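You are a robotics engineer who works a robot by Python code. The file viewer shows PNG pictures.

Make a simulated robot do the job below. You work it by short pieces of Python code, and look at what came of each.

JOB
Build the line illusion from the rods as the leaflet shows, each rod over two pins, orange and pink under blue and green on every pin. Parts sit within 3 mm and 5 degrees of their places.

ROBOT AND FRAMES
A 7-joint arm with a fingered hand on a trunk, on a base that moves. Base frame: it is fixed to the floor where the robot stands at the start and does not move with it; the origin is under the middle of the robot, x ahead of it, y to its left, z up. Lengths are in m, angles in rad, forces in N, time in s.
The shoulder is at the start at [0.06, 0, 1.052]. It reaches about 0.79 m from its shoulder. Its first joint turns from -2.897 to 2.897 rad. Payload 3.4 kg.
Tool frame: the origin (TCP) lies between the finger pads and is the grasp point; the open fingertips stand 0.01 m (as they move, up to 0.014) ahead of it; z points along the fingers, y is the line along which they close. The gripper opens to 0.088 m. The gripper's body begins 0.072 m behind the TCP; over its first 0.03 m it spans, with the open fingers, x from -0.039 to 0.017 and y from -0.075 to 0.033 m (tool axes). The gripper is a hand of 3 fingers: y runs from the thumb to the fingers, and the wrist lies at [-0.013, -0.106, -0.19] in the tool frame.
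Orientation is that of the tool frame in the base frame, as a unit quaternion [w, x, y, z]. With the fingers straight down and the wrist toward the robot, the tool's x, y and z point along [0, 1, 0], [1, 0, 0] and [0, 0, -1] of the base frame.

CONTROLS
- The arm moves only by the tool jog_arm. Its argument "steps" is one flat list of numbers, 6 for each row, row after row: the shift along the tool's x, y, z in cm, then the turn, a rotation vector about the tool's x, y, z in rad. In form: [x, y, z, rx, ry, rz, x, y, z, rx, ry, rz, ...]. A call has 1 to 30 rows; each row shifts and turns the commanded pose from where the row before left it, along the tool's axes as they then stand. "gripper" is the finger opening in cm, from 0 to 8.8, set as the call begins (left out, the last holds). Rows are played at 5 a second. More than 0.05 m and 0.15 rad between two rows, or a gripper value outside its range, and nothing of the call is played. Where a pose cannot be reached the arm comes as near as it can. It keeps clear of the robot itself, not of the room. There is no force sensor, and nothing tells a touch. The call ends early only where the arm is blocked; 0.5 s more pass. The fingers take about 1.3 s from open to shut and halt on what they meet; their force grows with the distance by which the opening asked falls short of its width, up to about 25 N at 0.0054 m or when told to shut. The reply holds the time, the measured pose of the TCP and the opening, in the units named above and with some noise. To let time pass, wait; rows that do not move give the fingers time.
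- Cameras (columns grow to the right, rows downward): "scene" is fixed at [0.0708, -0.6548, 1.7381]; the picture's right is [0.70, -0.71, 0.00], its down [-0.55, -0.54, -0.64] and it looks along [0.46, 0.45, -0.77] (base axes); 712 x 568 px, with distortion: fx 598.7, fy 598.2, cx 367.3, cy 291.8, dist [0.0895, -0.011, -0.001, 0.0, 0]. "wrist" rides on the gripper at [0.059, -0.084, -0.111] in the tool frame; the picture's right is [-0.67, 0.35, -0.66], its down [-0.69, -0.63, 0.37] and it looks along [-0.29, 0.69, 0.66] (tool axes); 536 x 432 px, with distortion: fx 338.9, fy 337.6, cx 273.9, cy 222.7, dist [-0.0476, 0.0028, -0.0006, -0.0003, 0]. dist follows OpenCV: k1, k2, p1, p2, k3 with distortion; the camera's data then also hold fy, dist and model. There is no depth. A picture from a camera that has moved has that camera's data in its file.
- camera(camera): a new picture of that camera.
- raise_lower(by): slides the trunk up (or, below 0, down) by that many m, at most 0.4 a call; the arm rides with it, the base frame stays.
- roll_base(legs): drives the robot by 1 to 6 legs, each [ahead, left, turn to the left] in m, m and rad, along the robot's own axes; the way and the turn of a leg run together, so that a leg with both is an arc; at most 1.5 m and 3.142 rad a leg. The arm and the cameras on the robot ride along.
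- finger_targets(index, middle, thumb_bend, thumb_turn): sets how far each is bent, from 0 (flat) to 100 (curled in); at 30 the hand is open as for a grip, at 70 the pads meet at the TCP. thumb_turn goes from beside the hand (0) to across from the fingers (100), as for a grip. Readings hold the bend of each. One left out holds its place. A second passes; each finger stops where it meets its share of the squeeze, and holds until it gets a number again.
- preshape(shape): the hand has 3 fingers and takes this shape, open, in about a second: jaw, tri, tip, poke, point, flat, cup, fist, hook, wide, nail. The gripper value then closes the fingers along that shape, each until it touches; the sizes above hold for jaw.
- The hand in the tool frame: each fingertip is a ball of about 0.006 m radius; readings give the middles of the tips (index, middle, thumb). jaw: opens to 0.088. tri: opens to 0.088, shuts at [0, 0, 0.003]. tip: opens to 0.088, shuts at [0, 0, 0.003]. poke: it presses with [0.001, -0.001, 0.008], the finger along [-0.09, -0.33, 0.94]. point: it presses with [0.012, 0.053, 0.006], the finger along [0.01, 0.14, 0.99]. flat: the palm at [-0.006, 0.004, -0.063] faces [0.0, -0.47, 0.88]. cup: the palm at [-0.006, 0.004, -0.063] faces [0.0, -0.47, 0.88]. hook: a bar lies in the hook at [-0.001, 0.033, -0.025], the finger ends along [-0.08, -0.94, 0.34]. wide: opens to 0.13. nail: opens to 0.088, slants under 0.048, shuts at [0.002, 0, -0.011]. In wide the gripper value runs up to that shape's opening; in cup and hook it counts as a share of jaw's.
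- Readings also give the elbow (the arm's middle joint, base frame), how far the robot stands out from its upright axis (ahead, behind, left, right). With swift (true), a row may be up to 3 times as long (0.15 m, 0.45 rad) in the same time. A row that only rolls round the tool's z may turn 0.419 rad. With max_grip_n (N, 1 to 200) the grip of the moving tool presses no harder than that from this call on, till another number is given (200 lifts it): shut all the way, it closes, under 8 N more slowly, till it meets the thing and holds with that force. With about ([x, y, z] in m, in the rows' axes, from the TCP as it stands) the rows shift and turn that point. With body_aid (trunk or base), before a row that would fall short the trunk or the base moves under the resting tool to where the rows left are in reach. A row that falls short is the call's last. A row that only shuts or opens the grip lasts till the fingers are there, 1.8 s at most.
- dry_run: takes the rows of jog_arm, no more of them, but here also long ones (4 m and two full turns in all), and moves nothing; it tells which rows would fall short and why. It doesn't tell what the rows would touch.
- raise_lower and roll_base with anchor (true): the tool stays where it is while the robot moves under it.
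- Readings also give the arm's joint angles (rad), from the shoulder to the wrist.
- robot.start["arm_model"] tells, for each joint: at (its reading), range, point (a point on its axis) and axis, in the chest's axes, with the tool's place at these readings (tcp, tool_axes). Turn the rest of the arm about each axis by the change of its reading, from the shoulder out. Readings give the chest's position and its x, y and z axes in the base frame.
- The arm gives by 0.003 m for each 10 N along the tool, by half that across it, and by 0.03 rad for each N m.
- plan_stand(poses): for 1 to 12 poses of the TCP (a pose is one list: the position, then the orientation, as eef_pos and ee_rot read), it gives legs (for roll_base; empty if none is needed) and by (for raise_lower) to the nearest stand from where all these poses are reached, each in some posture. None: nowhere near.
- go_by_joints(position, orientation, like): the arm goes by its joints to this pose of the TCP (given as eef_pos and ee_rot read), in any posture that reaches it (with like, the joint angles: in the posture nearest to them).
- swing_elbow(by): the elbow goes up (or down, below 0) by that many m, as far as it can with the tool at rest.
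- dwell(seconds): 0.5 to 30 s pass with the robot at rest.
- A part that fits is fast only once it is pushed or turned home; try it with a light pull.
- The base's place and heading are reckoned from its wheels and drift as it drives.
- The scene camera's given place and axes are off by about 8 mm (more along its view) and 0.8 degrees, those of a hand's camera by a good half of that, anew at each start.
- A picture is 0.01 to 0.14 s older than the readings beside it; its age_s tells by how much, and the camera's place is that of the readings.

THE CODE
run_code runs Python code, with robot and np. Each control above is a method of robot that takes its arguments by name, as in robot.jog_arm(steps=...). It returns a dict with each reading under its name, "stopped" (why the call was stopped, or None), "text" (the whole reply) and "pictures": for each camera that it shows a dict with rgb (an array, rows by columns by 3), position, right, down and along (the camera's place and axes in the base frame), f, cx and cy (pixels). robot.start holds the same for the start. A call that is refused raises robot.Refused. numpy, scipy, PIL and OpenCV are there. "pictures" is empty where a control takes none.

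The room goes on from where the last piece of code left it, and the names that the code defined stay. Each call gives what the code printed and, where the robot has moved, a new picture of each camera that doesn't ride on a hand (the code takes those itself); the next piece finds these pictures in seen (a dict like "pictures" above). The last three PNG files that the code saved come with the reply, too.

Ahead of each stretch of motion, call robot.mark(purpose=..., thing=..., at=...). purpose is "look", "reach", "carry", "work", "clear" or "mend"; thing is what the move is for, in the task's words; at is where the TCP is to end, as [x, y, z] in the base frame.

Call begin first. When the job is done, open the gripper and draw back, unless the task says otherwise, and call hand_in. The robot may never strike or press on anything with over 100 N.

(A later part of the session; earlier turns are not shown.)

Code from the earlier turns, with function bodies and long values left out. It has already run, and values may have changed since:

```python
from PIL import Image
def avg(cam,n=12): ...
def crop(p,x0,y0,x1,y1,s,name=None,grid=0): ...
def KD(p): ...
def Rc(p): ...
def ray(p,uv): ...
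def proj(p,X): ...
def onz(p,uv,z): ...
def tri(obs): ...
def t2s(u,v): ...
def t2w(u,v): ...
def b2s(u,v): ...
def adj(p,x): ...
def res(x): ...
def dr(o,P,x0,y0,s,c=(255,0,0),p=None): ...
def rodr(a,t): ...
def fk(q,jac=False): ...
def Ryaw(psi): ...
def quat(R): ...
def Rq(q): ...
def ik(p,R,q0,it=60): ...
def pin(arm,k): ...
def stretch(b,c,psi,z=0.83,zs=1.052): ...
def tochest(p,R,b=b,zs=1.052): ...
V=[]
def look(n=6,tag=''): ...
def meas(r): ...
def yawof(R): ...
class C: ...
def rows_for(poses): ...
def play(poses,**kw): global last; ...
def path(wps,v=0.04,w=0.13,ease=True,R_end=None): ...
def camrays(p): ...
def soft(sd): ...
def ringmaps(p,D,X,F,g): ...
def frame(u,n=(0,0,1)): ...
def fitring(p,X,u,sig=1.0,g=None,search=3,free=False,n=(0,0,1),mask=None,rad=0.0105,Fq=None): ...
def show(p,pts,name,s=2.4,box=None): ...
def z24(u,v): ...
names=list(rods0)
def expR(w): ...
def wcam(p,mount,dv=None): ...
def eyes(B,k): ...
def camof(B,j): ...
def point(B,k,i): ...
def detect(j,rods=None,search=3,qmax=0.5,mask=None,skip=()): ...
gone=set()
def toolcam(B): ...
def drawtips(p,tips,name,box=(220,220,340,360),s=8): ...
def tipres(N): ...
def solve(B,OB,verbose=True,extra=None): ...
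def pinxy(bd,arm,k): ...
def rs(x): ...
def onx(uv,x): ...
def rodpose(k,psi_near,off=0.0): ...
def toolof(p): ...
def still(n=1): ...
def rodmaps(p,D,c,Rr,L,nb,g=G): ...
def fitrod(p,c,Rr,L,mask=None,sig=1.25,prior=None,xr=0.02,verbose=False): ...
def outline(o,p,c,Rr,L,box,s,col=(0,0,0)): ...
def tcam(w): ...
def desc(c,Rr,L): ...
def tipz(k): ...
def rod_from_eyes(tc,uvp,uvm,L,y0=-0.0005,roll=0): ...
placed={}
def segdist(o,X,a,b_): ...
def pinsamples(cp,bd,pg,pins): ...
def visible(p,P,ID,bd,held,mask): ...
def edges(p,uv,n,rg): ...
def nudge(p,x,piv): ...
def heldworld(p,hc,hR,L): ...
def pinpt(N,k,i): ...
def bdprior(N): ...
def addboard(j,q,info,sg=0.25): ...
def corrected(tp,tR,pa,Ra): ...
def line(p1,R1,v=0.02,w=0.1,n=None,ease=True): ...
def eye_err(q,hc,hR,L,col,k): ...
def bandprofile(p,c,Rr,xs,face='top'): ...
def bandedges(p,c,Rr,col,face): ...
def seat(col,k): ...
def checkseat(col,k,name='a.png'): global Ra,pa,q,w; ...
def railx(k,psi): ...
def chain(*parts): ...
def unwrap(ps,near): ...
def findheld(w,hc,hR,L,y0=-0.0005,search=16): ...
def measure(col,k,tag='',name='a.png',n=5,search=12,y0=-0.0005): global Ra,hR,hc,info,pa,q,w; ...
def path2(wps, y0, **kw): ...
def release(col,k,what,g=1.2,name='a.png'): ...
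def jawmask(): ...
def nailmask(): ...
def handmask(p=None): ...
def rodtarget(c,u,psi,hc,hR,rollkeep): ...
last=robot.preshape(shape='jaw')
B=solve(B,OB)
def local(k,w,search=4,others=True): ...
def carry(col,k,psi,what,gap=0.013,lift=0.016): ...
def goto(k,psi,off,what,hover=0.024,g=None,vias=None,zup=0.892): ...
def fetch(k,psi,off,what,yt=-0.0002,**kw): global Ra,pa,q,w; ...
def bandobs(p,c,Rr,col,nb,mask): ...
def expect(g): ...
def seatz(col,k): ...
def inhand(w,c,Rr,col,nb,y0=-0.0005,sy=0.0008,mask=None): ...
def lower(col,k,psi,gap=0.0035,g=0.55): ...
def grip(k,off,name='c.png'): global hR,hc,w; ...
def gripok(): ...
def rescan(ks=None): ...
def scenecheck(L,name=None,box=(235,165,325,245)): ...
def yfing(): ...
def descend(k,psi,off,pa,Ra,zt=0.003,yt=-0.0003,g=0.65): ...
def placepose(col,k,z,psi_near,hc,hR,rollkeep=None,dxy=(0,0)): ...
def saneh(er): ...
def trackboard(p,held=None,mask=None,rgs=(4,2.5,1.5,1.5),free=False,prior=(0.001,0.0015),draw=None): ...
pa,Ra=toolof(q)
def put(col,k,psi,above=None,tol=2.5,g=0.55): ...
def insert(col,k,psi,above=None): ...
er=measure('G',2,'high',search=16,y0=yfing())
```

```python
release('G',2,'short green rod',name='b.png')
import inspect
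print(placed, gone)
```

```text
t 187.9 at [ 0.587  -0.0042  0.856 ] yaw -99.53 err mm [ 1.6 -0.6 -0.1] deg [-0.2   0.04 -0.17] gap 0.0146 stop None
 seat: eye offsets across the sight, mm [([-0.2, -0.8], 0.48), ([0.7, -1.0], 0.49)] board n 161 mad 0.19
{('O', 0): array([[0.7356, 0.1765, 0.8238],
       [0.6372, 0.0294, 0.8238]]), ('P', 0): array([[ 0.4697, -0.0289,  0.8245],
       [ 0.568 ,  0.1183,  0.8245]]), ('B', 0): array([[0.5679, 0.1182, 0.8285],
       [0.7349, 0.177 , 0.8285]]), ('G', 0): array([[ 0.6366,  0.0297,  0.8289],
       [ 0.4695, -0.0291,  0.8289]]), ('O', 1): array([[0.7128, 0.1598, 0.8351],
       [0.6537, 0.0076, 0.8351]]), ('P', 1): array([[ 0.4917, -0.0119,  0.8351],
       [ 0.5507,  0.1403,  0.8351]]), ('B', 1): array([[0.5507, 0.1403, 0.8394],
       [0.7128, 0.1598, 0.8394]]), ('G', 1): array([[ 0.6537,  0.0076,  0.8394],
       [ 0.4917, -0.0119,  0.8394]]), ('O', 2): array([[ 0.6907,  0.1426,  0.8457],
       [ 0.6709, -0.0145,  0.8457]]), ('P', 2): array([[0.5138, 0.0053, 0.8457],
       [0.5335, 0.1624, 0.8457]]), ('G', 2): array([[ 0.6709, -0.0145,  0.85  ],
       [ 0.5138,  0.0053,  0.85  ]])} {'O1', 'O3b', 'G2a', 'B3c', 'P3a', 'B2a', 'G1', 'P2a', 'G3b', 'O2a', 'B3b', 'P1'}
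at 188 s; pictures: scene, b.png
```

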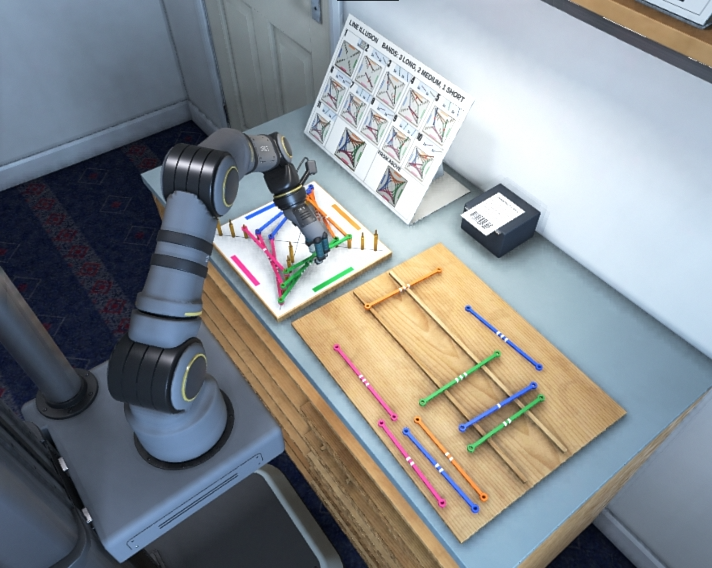

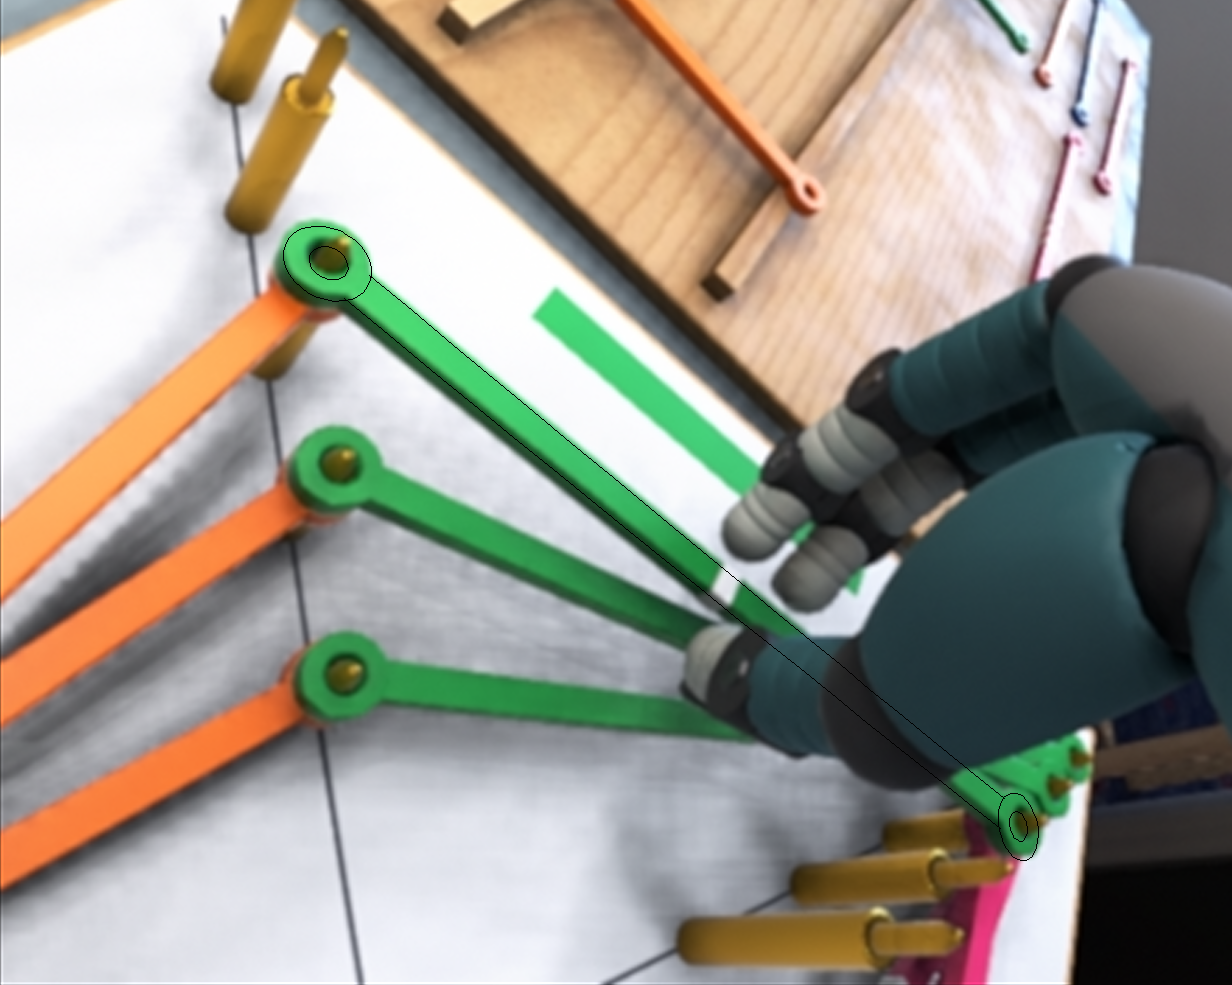

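```python
import inspect
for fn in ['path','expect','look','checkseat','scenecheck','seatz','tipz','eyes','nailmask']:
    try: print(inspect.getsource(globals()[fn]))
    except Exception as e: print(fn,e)
for k in names:
    if k not in gone: print(k,eyes(B,k).round(4).tolist())
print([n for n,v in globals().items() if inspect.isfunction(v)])
```

```text
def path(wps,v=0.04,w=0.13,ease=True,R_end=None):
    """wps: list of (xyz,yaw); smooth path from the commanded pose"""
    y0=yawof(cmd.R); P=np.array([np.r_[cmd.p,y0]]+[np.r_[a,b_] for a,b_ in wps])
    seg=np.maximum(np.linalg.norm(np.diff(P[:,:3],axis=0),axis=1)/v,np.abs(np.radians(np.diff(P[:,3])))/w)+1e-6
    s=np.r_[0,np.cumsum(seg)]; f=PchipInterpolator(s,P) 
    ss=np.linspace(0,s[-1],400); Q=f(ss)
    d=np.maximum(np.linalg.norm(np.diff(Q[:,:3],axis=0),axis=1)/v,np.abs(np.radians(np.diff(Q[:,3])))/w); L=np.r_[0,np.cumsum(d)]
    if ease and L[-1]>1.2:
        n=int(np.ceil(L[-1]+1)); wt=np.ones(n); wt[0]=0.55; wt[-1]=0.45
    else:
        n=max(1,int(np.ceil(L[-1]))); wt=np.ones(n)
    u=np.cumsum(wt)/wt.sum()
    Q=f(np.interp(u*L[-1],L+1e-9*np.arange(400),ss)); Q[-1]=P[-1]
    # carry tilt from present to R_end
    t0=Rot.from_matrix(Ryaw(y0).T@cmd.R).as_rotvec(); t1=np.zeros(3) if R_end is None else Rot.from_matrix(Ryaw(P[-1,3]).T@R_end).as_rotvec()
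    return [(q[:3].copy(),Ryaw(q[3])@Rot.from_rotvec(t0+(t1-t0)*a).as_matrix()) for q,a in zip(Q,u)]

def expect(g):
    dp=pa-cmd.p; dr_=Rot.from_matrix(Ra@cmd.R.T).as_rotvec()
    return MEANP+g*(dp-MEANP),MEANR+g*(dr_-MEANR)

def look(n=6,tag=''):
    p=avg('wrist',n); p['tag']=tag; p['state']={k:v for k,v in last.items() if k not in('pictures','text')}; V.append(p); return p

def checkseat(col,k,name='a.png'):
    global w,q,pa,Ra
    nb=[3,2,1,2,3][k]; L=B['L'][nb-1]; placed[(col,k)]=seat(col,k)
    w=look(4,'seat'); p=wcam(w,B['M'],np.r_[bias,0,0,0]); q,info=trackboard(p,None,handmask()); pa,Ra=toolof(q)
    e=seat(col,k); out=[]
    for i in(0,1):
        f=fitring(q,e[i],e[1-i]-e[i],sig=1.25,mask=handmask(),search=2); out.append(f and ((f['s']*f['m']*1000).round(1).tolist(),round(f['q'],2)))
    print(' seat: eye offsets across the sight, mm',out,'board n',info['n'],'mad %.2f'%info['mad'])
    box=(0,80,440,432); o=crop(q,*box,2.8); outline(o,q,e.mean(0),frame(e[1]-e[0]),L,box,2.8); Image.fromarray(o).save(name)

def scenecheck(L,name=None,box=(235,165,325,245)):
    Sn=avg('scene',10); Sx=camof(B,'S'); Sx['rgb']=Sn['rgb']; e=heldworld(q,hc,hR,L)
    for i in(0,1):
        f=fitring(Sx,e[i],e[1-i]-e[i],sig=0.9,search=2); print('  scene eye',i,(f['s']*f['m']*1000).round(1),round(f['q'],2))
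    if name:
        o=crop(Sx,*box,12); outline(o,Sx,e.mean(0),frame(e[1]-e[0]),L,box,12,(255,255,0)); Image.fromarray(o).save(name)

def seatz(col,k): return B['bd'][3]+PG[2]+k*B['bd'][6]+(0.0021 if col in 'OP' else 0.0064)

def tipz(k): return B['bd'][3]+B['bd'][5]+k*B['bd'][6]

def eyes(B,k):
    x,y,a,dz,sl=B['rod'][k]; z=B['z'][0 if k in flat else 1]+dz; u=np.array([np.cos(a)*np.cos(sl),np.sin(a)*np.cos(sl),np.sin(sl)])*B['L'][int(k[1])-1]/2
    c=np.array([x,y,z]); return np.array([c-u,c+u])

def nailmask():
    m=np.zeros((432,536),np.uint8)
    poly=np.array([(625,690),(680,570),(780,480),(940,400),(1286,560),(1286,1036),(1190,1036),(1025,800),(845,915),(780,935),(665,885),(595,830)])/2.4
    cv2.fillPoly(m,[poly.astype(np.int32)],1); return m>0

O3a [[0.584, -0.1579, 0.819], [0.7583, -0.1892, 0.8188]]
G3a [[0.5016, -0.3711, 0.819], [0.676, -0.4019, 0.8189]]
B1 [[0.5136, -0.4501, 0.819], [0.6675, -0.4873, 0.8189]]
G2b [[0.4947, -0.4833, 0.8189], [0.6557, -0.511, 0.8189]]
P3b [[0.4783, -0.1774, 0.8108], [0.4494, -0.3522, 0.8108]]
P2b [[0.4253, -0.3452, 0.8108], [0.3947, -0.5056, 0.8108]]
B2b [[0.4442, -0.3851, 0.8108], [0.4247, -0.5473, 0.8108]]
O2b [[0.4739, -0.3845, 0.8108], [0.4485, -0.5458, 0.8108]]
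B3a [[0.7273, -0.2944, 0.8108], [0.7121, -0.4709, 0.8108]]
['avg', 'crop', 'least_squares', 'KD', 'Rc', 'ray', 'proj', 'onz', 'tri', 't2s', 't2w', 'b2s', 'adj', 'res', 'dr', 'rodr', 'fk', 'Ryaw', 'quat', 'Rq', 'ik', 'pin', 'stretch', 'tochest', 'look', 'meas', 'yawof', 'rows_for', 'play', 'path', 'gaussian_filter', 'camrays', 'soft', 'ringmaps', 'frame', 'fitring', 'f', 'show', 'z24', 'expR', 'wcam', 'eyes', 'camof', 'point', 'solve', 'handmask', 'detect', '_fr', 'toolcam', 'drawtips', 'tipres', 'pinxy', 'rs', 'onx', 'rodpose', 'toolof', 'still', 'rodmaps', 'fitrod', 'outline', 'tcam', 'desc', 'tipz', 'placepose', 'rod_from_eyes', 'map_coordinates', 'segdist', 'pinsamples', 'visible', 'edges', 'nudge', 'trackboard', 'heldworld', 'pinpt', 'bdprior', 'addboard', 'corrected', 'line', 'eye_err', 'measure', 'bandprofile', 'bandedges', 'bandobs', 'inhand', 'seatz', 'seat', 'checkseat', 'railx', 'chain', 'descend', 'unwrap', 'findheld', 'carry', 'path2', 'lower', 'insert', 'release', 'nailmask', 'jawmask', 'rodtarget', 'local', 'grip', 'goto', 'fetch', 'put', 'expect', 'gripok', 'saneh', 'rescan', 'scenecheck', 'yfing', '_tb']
at 188 s; pictures: none, as the robot has not moved
```

```python
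rescan()
print(railx('B1',-103))
fetch('B1',-103,0.007,'short blue rod')
```

```text
O3a hidden; G3a 0.4; B1 0.3; G2b 0.4; P3b 0.2; P2b 0.3; B2b 0.2; O2b 0.3; B3a 0.2; 
[-57, 34]
t 192.3 at [ 0.5878 -0.4679  0.8445] yaw -103.55 err mm [ 4.1 -0.9  1.5] deg [-0.13 -0.1   0.04] gap 0.0138 stop None
 local: [(('B1', 0), [-0.0, 0.0]), (('B1', 1), [-0.0, 0.0])] 3 rod in tool [-75.3  -0.7  25.6  83.1  -0.2  25.7] act-cmd [ 2.9 -1.2  1.7]
[[0.0055, 0.0109, 0.0039], [-0.0088, 0.0118, 0.0031], [0.0001, -0.0135, 0.0022]]
at 192 s; pictures: scene, c.png
```

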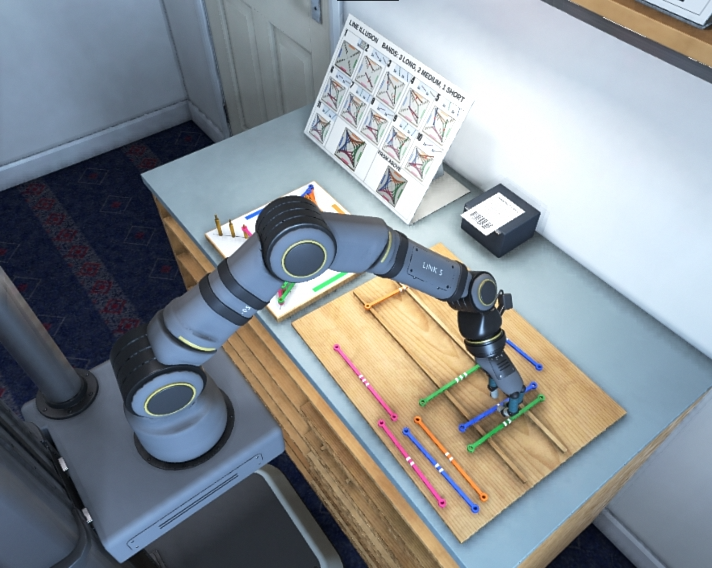

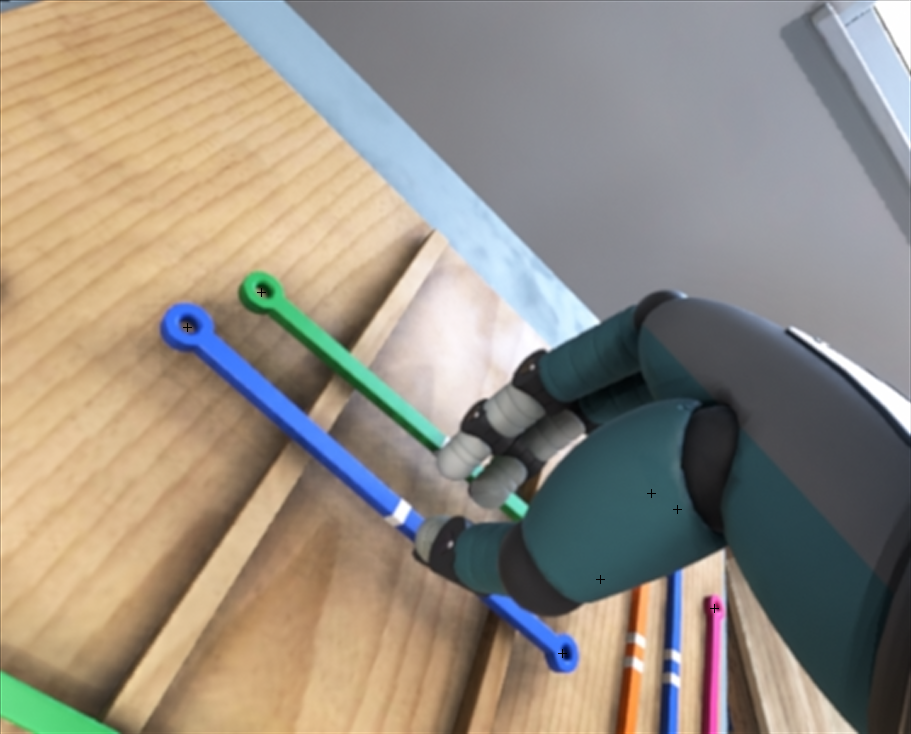

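```python
descend('B1',-103,0.007,pa,Ra,zt=0.003,yt=-0.0003,g=0.7)
grip('B1',0.007); gripok()
```

```text
t 193.5 at [ 0.583  -0.4663  0.8214] yaw -103.55 err mm [1.7 0.1 0.7] deg [-0.13 -0.11  0.13] gap 0.0138 stop None
t 194.9 at [ 0.5831 -0.4662  0.8214] yaw -103.55 err mm [1.8 0.2 0.7] deg [-0.13 -0.11  0.13] gap 0.0025 stop None
 grip: c [ 7.3 -1.6  1.8] roll/pitch/yaw [ 4.37 -0.17  1.77] ends [-71.9  -4.1   1.5  86.4   0.8   2.1] {'q': [0.17, 0.13], 'bands': 1, 'res': [2.0, -1.7, -0.1], 'uv': [359.4, 383.9, 123.6, 159.6]} [[0.0036, 0.005, 0.0033], [-0.0098, 0.0058, 0.0032], [-0.0006, -0.0083, 0.0024]]
at 195 s; pictures: scene, c.png
```

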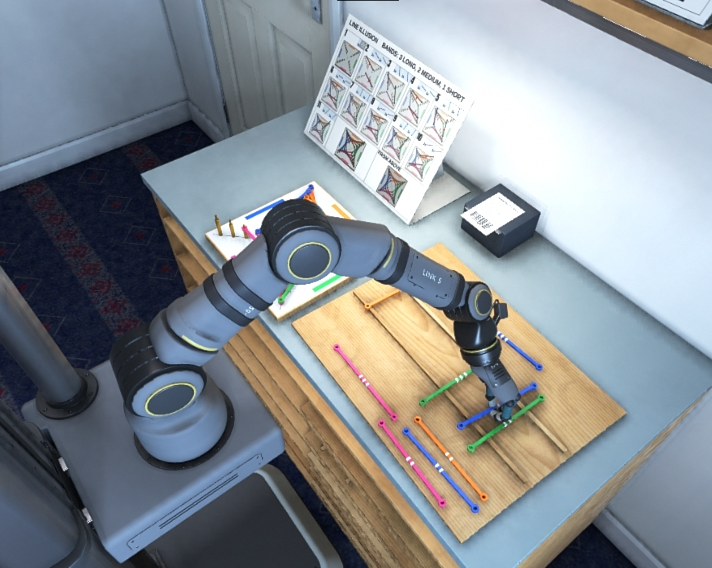

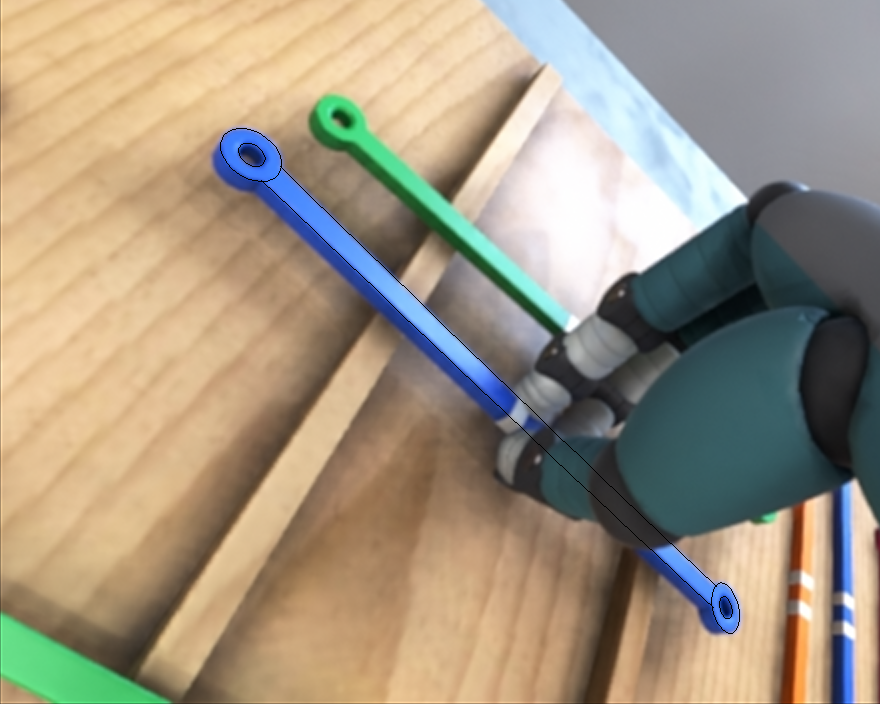

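```python
carry('B',2,83,'short blue rod',gap=0.013)
er=measure('B',2,'high',search=16,y0=yfing()); saneh(er)
```

```text
t 201.9 at [0.6238 0.1515 0.8753] yaw 84.38 err mm [ 4.3 -2.   0.5] deg [ 0.09 -0.13 -0.2 ] gap 0.0029 stop None
 hand: c [ 7.3 -2.5  1.6] roll/pitch/yaw [ 0.21  0.43 -1.5 ] ends [-71.8  -0.4   2.2  86.5  -4.5   1. ] {'q': [0.41, 0.39], 'bands': 1, 'res': [-1.8, -1.2, 0.6], 'uv': [359.4, 377.4, 115.6, 164.8]}
 board: n 163 mad 0.20 x [ 0.83 -0.91  1.01 -0.01 -0.03  0.04] sd [0.06 0.05 0.09 0.06 0.05 0.03] A2A3A4D0D1D2D3D4
 eye - tip (mm; z = gap): [[3.29, 2.13, 12.91], [2.49, -5.84, 14.26]]  act-cmd [ 3.  -1.1  0.4] [ 0.01 -0.18 -0.36]
at 202 s; pictures: scene, a.png
```

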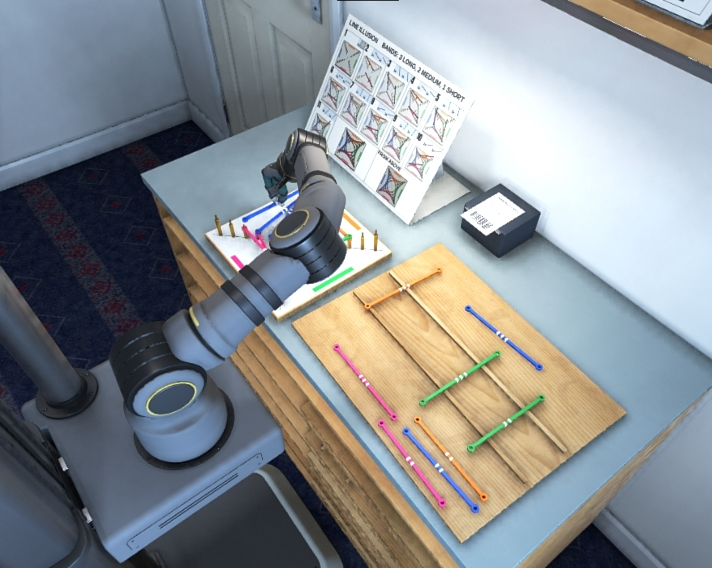

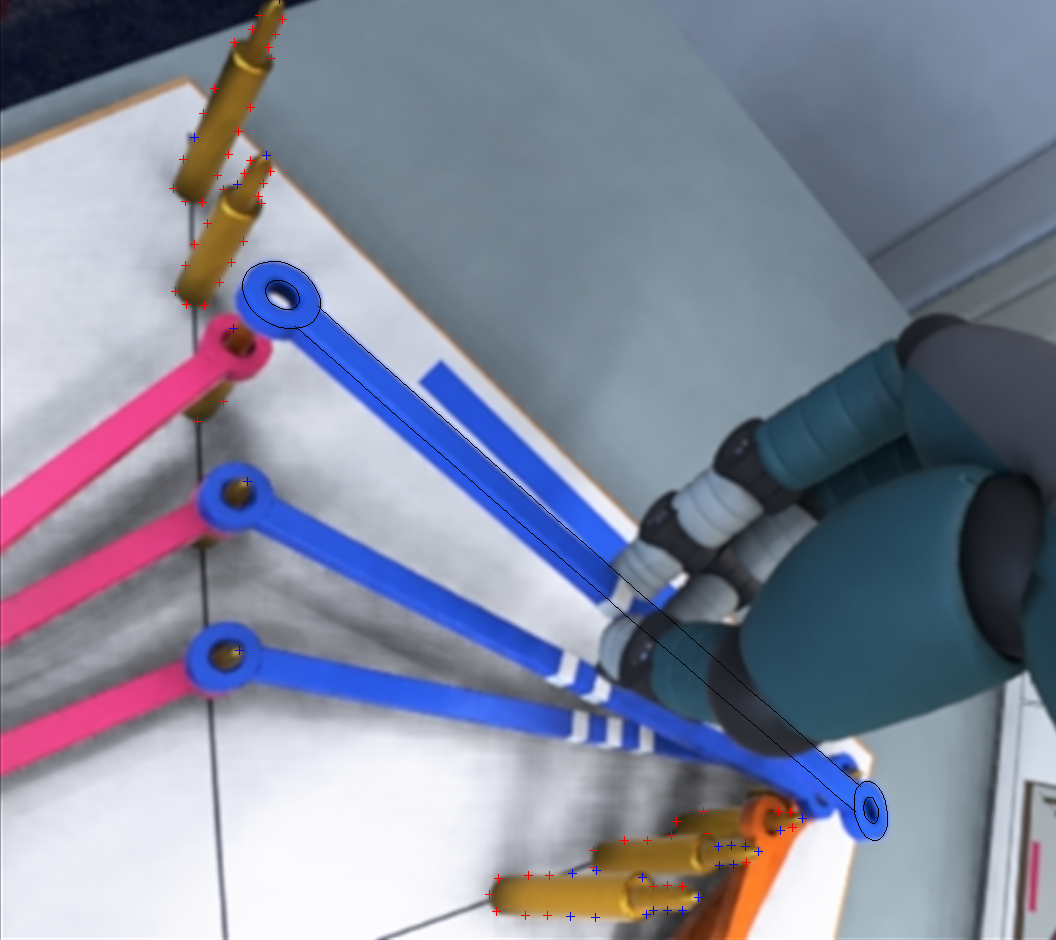

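```python
ok=put('B',2,83,g=0.7); print(ok)
```

```text
t 203.7 at [0.6206 0.1536 0.8667] yaw 81.51 err mm [ 3.3 -1.2  1.9] deg [ 0.15 -0.17 -0.1 ] gap 0.0029 stop None
 hand: c [ 7.3 -2.4  1.7] roll/pitch/yaw [ 1.05  0.61 -1.61] ends [-71.9  -0.2   2.6  86.4  -4.6   0.9] {'q': [0.4, 0.37], 'bands': 1, 'res': [-1.4, -1.1, 0.6], 'uv': [359.0, 377.2, 115.7, 164.9]}
 board: n 160 mad 0.22 x [ 1.38 -0.08 -0.17 -0.01 -0.09 -0.02] sd [0.05 0.04 0.08 0.06 0.05 0.03] A0A1A2A3A4D0D1D2D3D4
 eye - tip (mm; z = gap): [[0.25, 0.63, 3.44], [0.15, -0.13, 3.71]]  act-cmd [ 2.6 -0.7  0.6] [ 0.12 -0.23 -0.11]
[[0.004, 0.0054, 0.0029], [-0.0104, 0.0064, 0.0024], [-0.0005, -0.0092, 0.0023]]
t 204.7 at [0.6206 0.1538 0.8553] yaw 81.51 err mm [ 3.5 -0.8  1.1] deg [ 0.15 -0.17  0.08] gap 0.0028 stop None
 hand: c [ 7.5 -2.9  1.8] roll/pitch/yaw [-7.07 -0.3  -1.64] ends [-71.7  -0.7   1.3  86.7  -5.1   2.3] {'q': [0.51, 0.48], 'bands': 1, 'res': [-1.6, -1.2, 0.6], 'uv': [360.6, 377.6, 113.1, 167.0]}
 board: n 154 mad 0.21 x [ 1.14 -0.65 -1.33  0.02  0.05 -0.06] sd [0.05 0.04 0.07 0.06 0.04 0.03] A0A1A2A3A4D0D1D2D3D4
 eye - tip (mm; z = gap): [[-0.1, 0.62, -5.54], [-0.19, -0.18, -7.91]]  act-cmd [ 2.7 -0.1  0.9] [ 0.18 -0.18  0.07]
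True
at 205 s; pictures: scene, b.png, a.png
```

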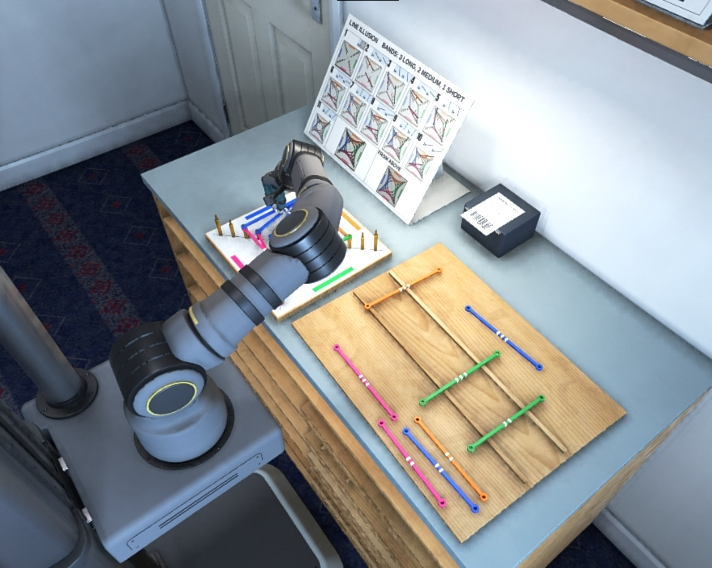

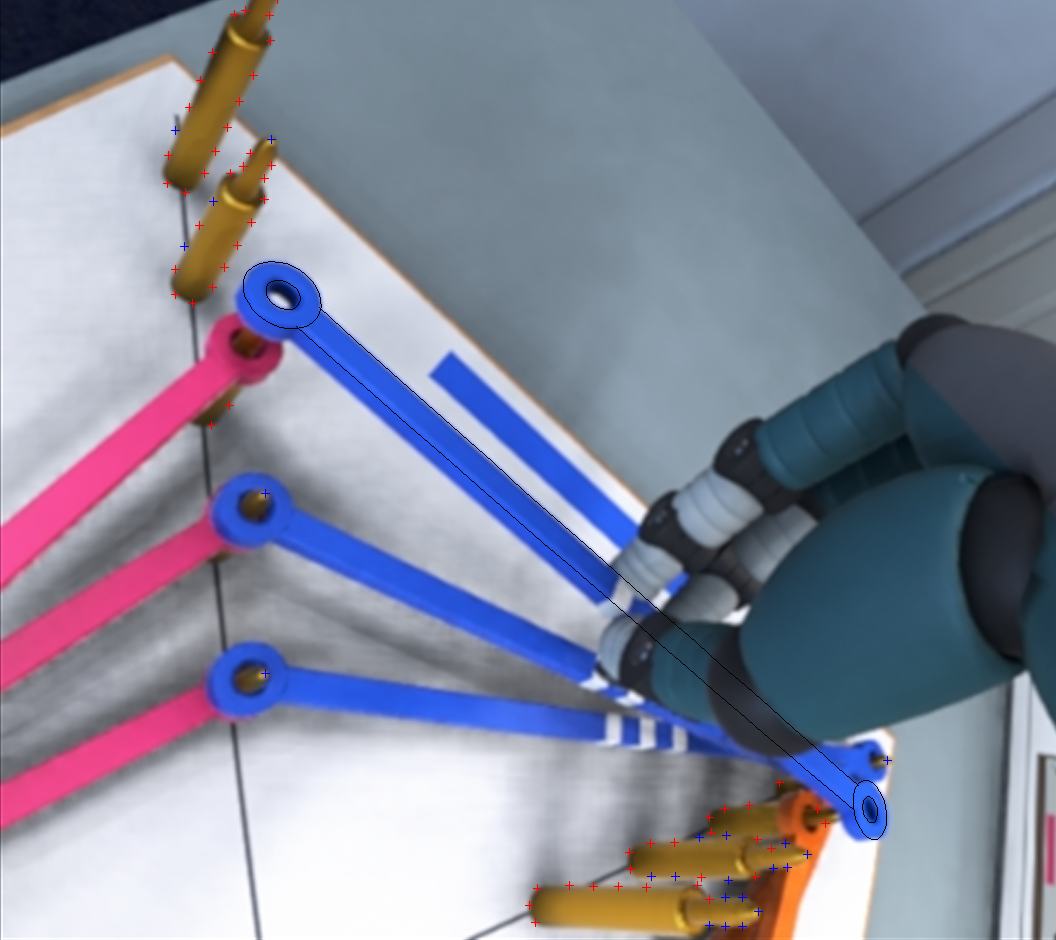

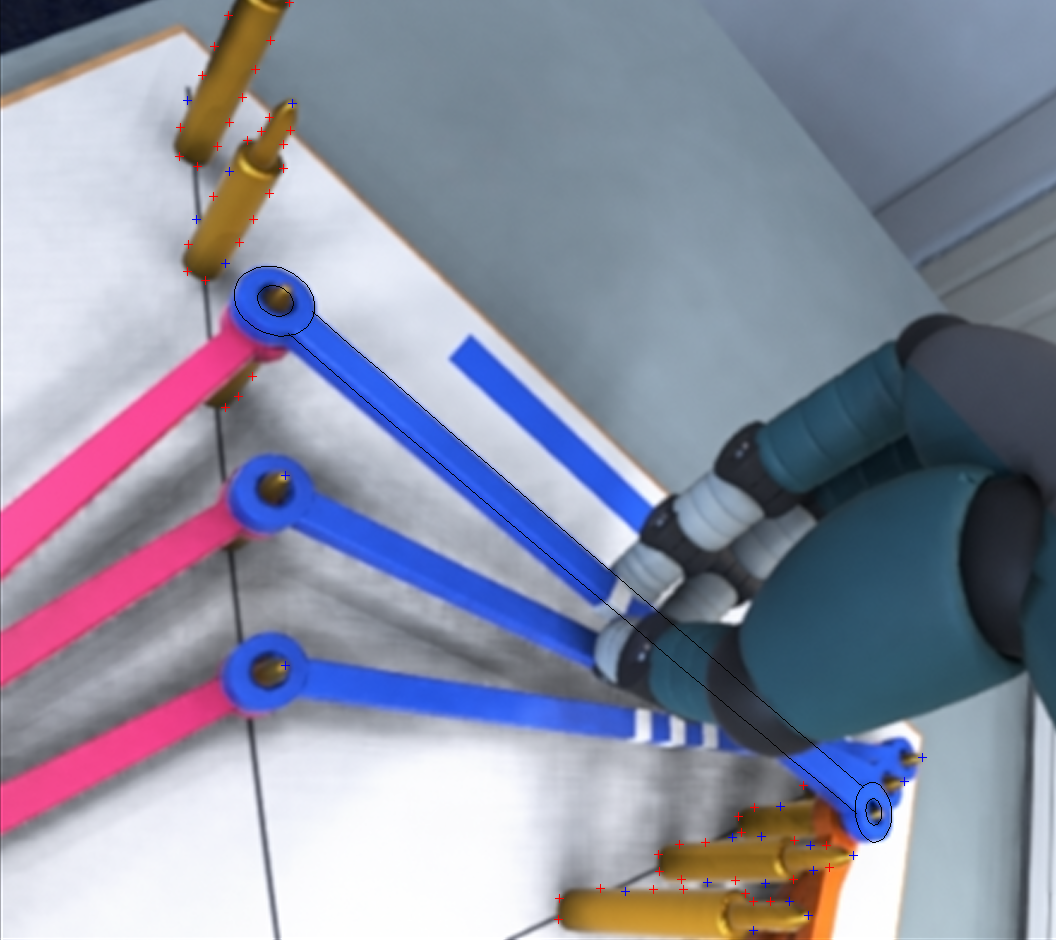

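```python
release('B',2,'short blue rod',name='b.png')
print(last['fingertips']); print({k:v for k,v in last.items() if k not in('pictures','text')})
```

```text
t 205.8 at [0.6209 0.154  0.8552] yaw 81.51 err mm [ 3.8 -0.6  1. ] deg [ 0.15 -0.17  0.08] gap 0.0122 stop None
 seat: eye offsets across the sight, mm [([0.8, -0.6], 0.51), ([0.8, -0.4], 0.55)] board n 155 mad 0.20
[[0.0048, 0.0114, 0.0034], [-0.0088, 0.011, 0.0031], [-0.0003, -0.0134, 0.0019]]
{'stopped': None, 'clock': 205.8, 'eef_pos': [0.6209, 0.154, 0.8552], 'ee_rot': [0.004, 0.074, 0.997, 0.001], 'finger_gap': 0.0122, 'shape': 'jaw', 'bend': [65.0, 66.0, 64.0, 100.0], 'fingertips': [[0.0048, 0.0114, 0.0034], [-0.0088, 0.011, 0.0031], [-0.0003, -0.0134, 0.0019]], 'joint angles': [0.113, 1.194, 1.131, 1.412, -0.695, 0.668, -0.681], 'elbow': [0.4283, -0.1855, 1.1337], "joints allow a turn about the tool's z of": [2.618, -0.873], 'trunk travel left (down, up)': [-0.525, 0.065], 'robot x, y, heading': [0.1241, -0.1439, -0.136], 'stands out': [0.517, 0.264, 0.412, 0.259], 'chest position': [0.1209, -0.1461, 1.0509], 'chest axes': [[0.9905, -0.1373, 0.0], [0.1373, 0.9905, -0.0009], [0.0001, 0.0009, 1.0]]}
at 206 s; pictures: scene, b.png
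```

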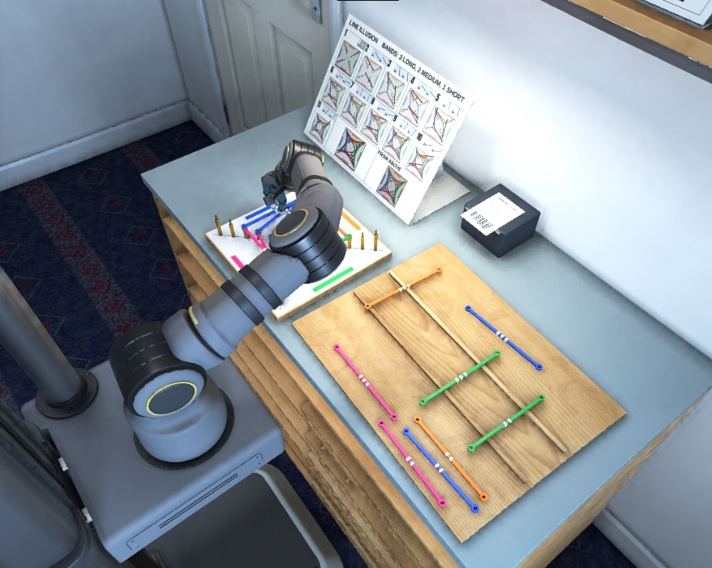

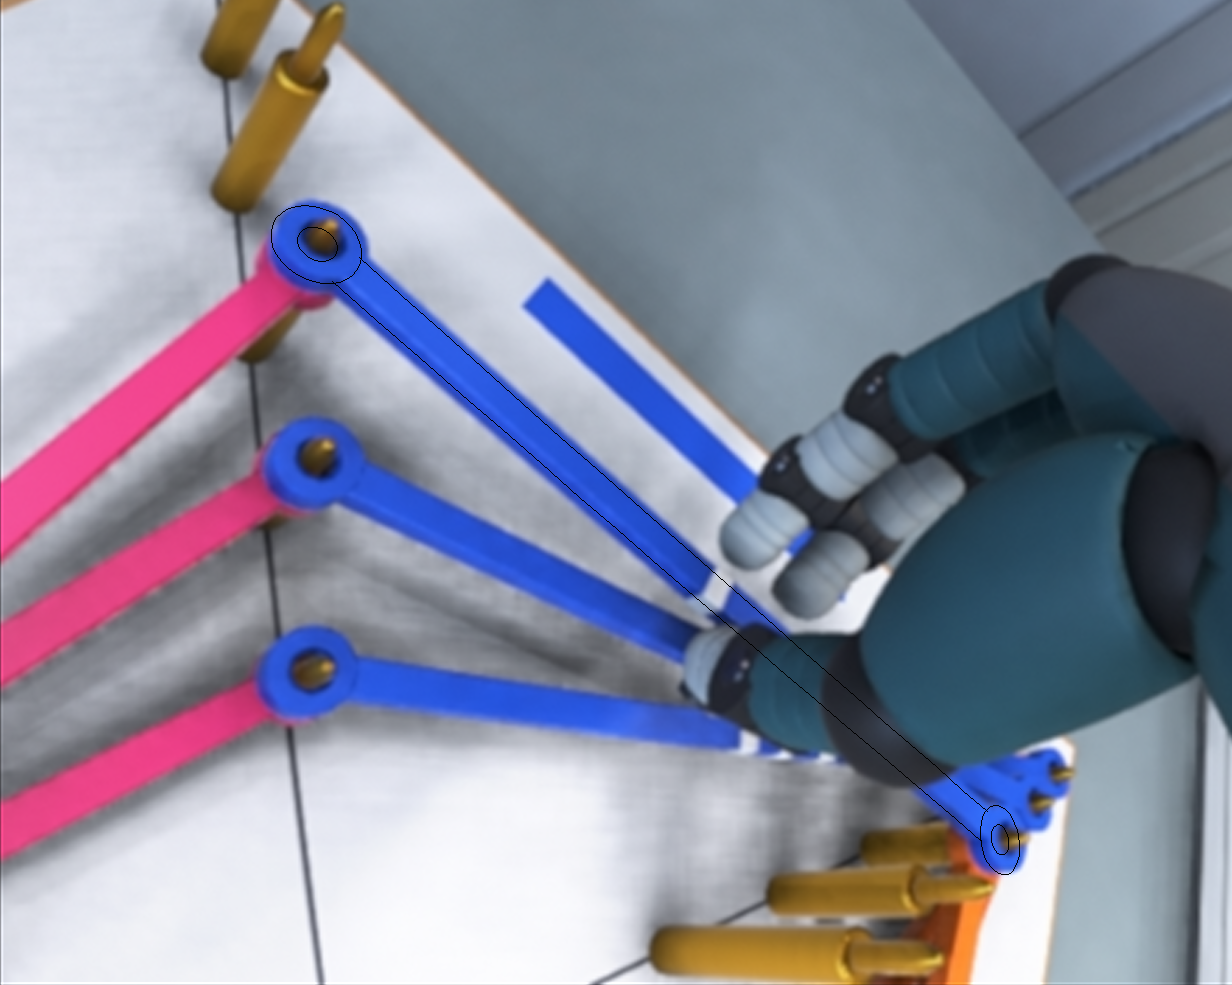

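```python
ids=[i for i,v in enumerate(V) if v.get('state',{}).get('shape')=='nail']
for i in ids:
    s=V[i]['state']; print(i,V[i]['tag'],s['clock'],s['eef_pos'],s['finger_gap'],s['bend'],s['fingertips'])
ims=[]
for i in ids[:8]:
    ims.append(crop(V[i],200,220,400,400,2.6))
while len(ims)%4: ims.append(np.zeros_like(ims[0]))
Image.fromarray(np.vstack([np.hstack(ims[i:i+4]) for i in range(0,len(ims),4)])).save('a.png')
```

```text
17 hover B3b 40.3 [0.7606, -0.3676, 0.847] 0.0167 [72.0, 93.0, 50.0, 100.0] [[0.0013, 0.0139, -0.0094], [-0.0078, -0.0031, -0.04], [0.0016, -0.0154, -0.0117]]
18 pre B3b 41.4 [0.7607, -0.3648, 0.8046] 0.0134 [72.0, 93.0, 50.0, 100.0] [[0.0023, 0.0132, -0.0105], [-0.0078, -0.0031, -0.04], [0.002, -0.0133, -0.0109]]
19 grip B3b 43.1 [0.7615, -0.3653, 0.8027] 0.0031 [75.0, 93.0, 50.0, 100.0] [[0.0033, 0.006, -0.0108], [-0.0078, -0.0031, -0.04], [0.0015, -0.0091, -0.0109]]
20 lift B3b 44.3 [0.7621, -0.3658, 0.8272] 0.0012 [75.0, 100.0, 50.0, 100.0] [[0.0027, 0.0063, -0.0101], [-0.0067, -0.0018, -0.0477], [0.0018, -0.009, -0.0122]]
21 B0 high 48.8 [0.646, 0.1467, 0.8459] 0.0002 [75.0, 100.0, 50.0, 100.0] [[0.0033, 0.0047, -0.0097], [-0.0067, -0.0018, -0.0477], [0.0031, -0.009, -0.0105]]
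22 B0 high2 48.8 [0.646, 0.1467, 0.8459] 0.0002 [75.0, 100.0, 50.0, 100.0] [[0.0033, 0.0047, -0.0097], [-0.0067, -0.0018, -0.0477], [0.0031, -0.009, -0.0105]]
23 mend hover 53.2 [0.6194, -0.1927, 0.8443] 0.0009 [75.0, 100.0, 50.0, 100.0] [[0.0035, 0.0053, -0.0095], [-0.0067, -0.0018, -0.0477], [0.0031, -0.009, -0.0105]]
at 206 s; pictures: none, as the robot has not moved
```

View a.png

```text
The path a.png is not an absolute path, it should start with `/`. Maybe you meant /a.png?
```

```python
ims=[crop(V[i],200,220,400,400,3.2) for i in (18,19,20,21)]
Image.fromarray(np.vstack([np.hstack(ims[:2]),np.hstack(ims[2:])])).save('a.png')
ims=[crop(V[i],0,0,536,432,1.25) for i in (18,19,20,21)]
Image.fromarray(np.vstack([np.hstack(ims[:2]),np.hstack(ims[2:])])).save('b.png')
import os; print(os.getcwd())
```

```text
/workdir/runs/start0
at 206 s; pictures: a.png, b.png
```

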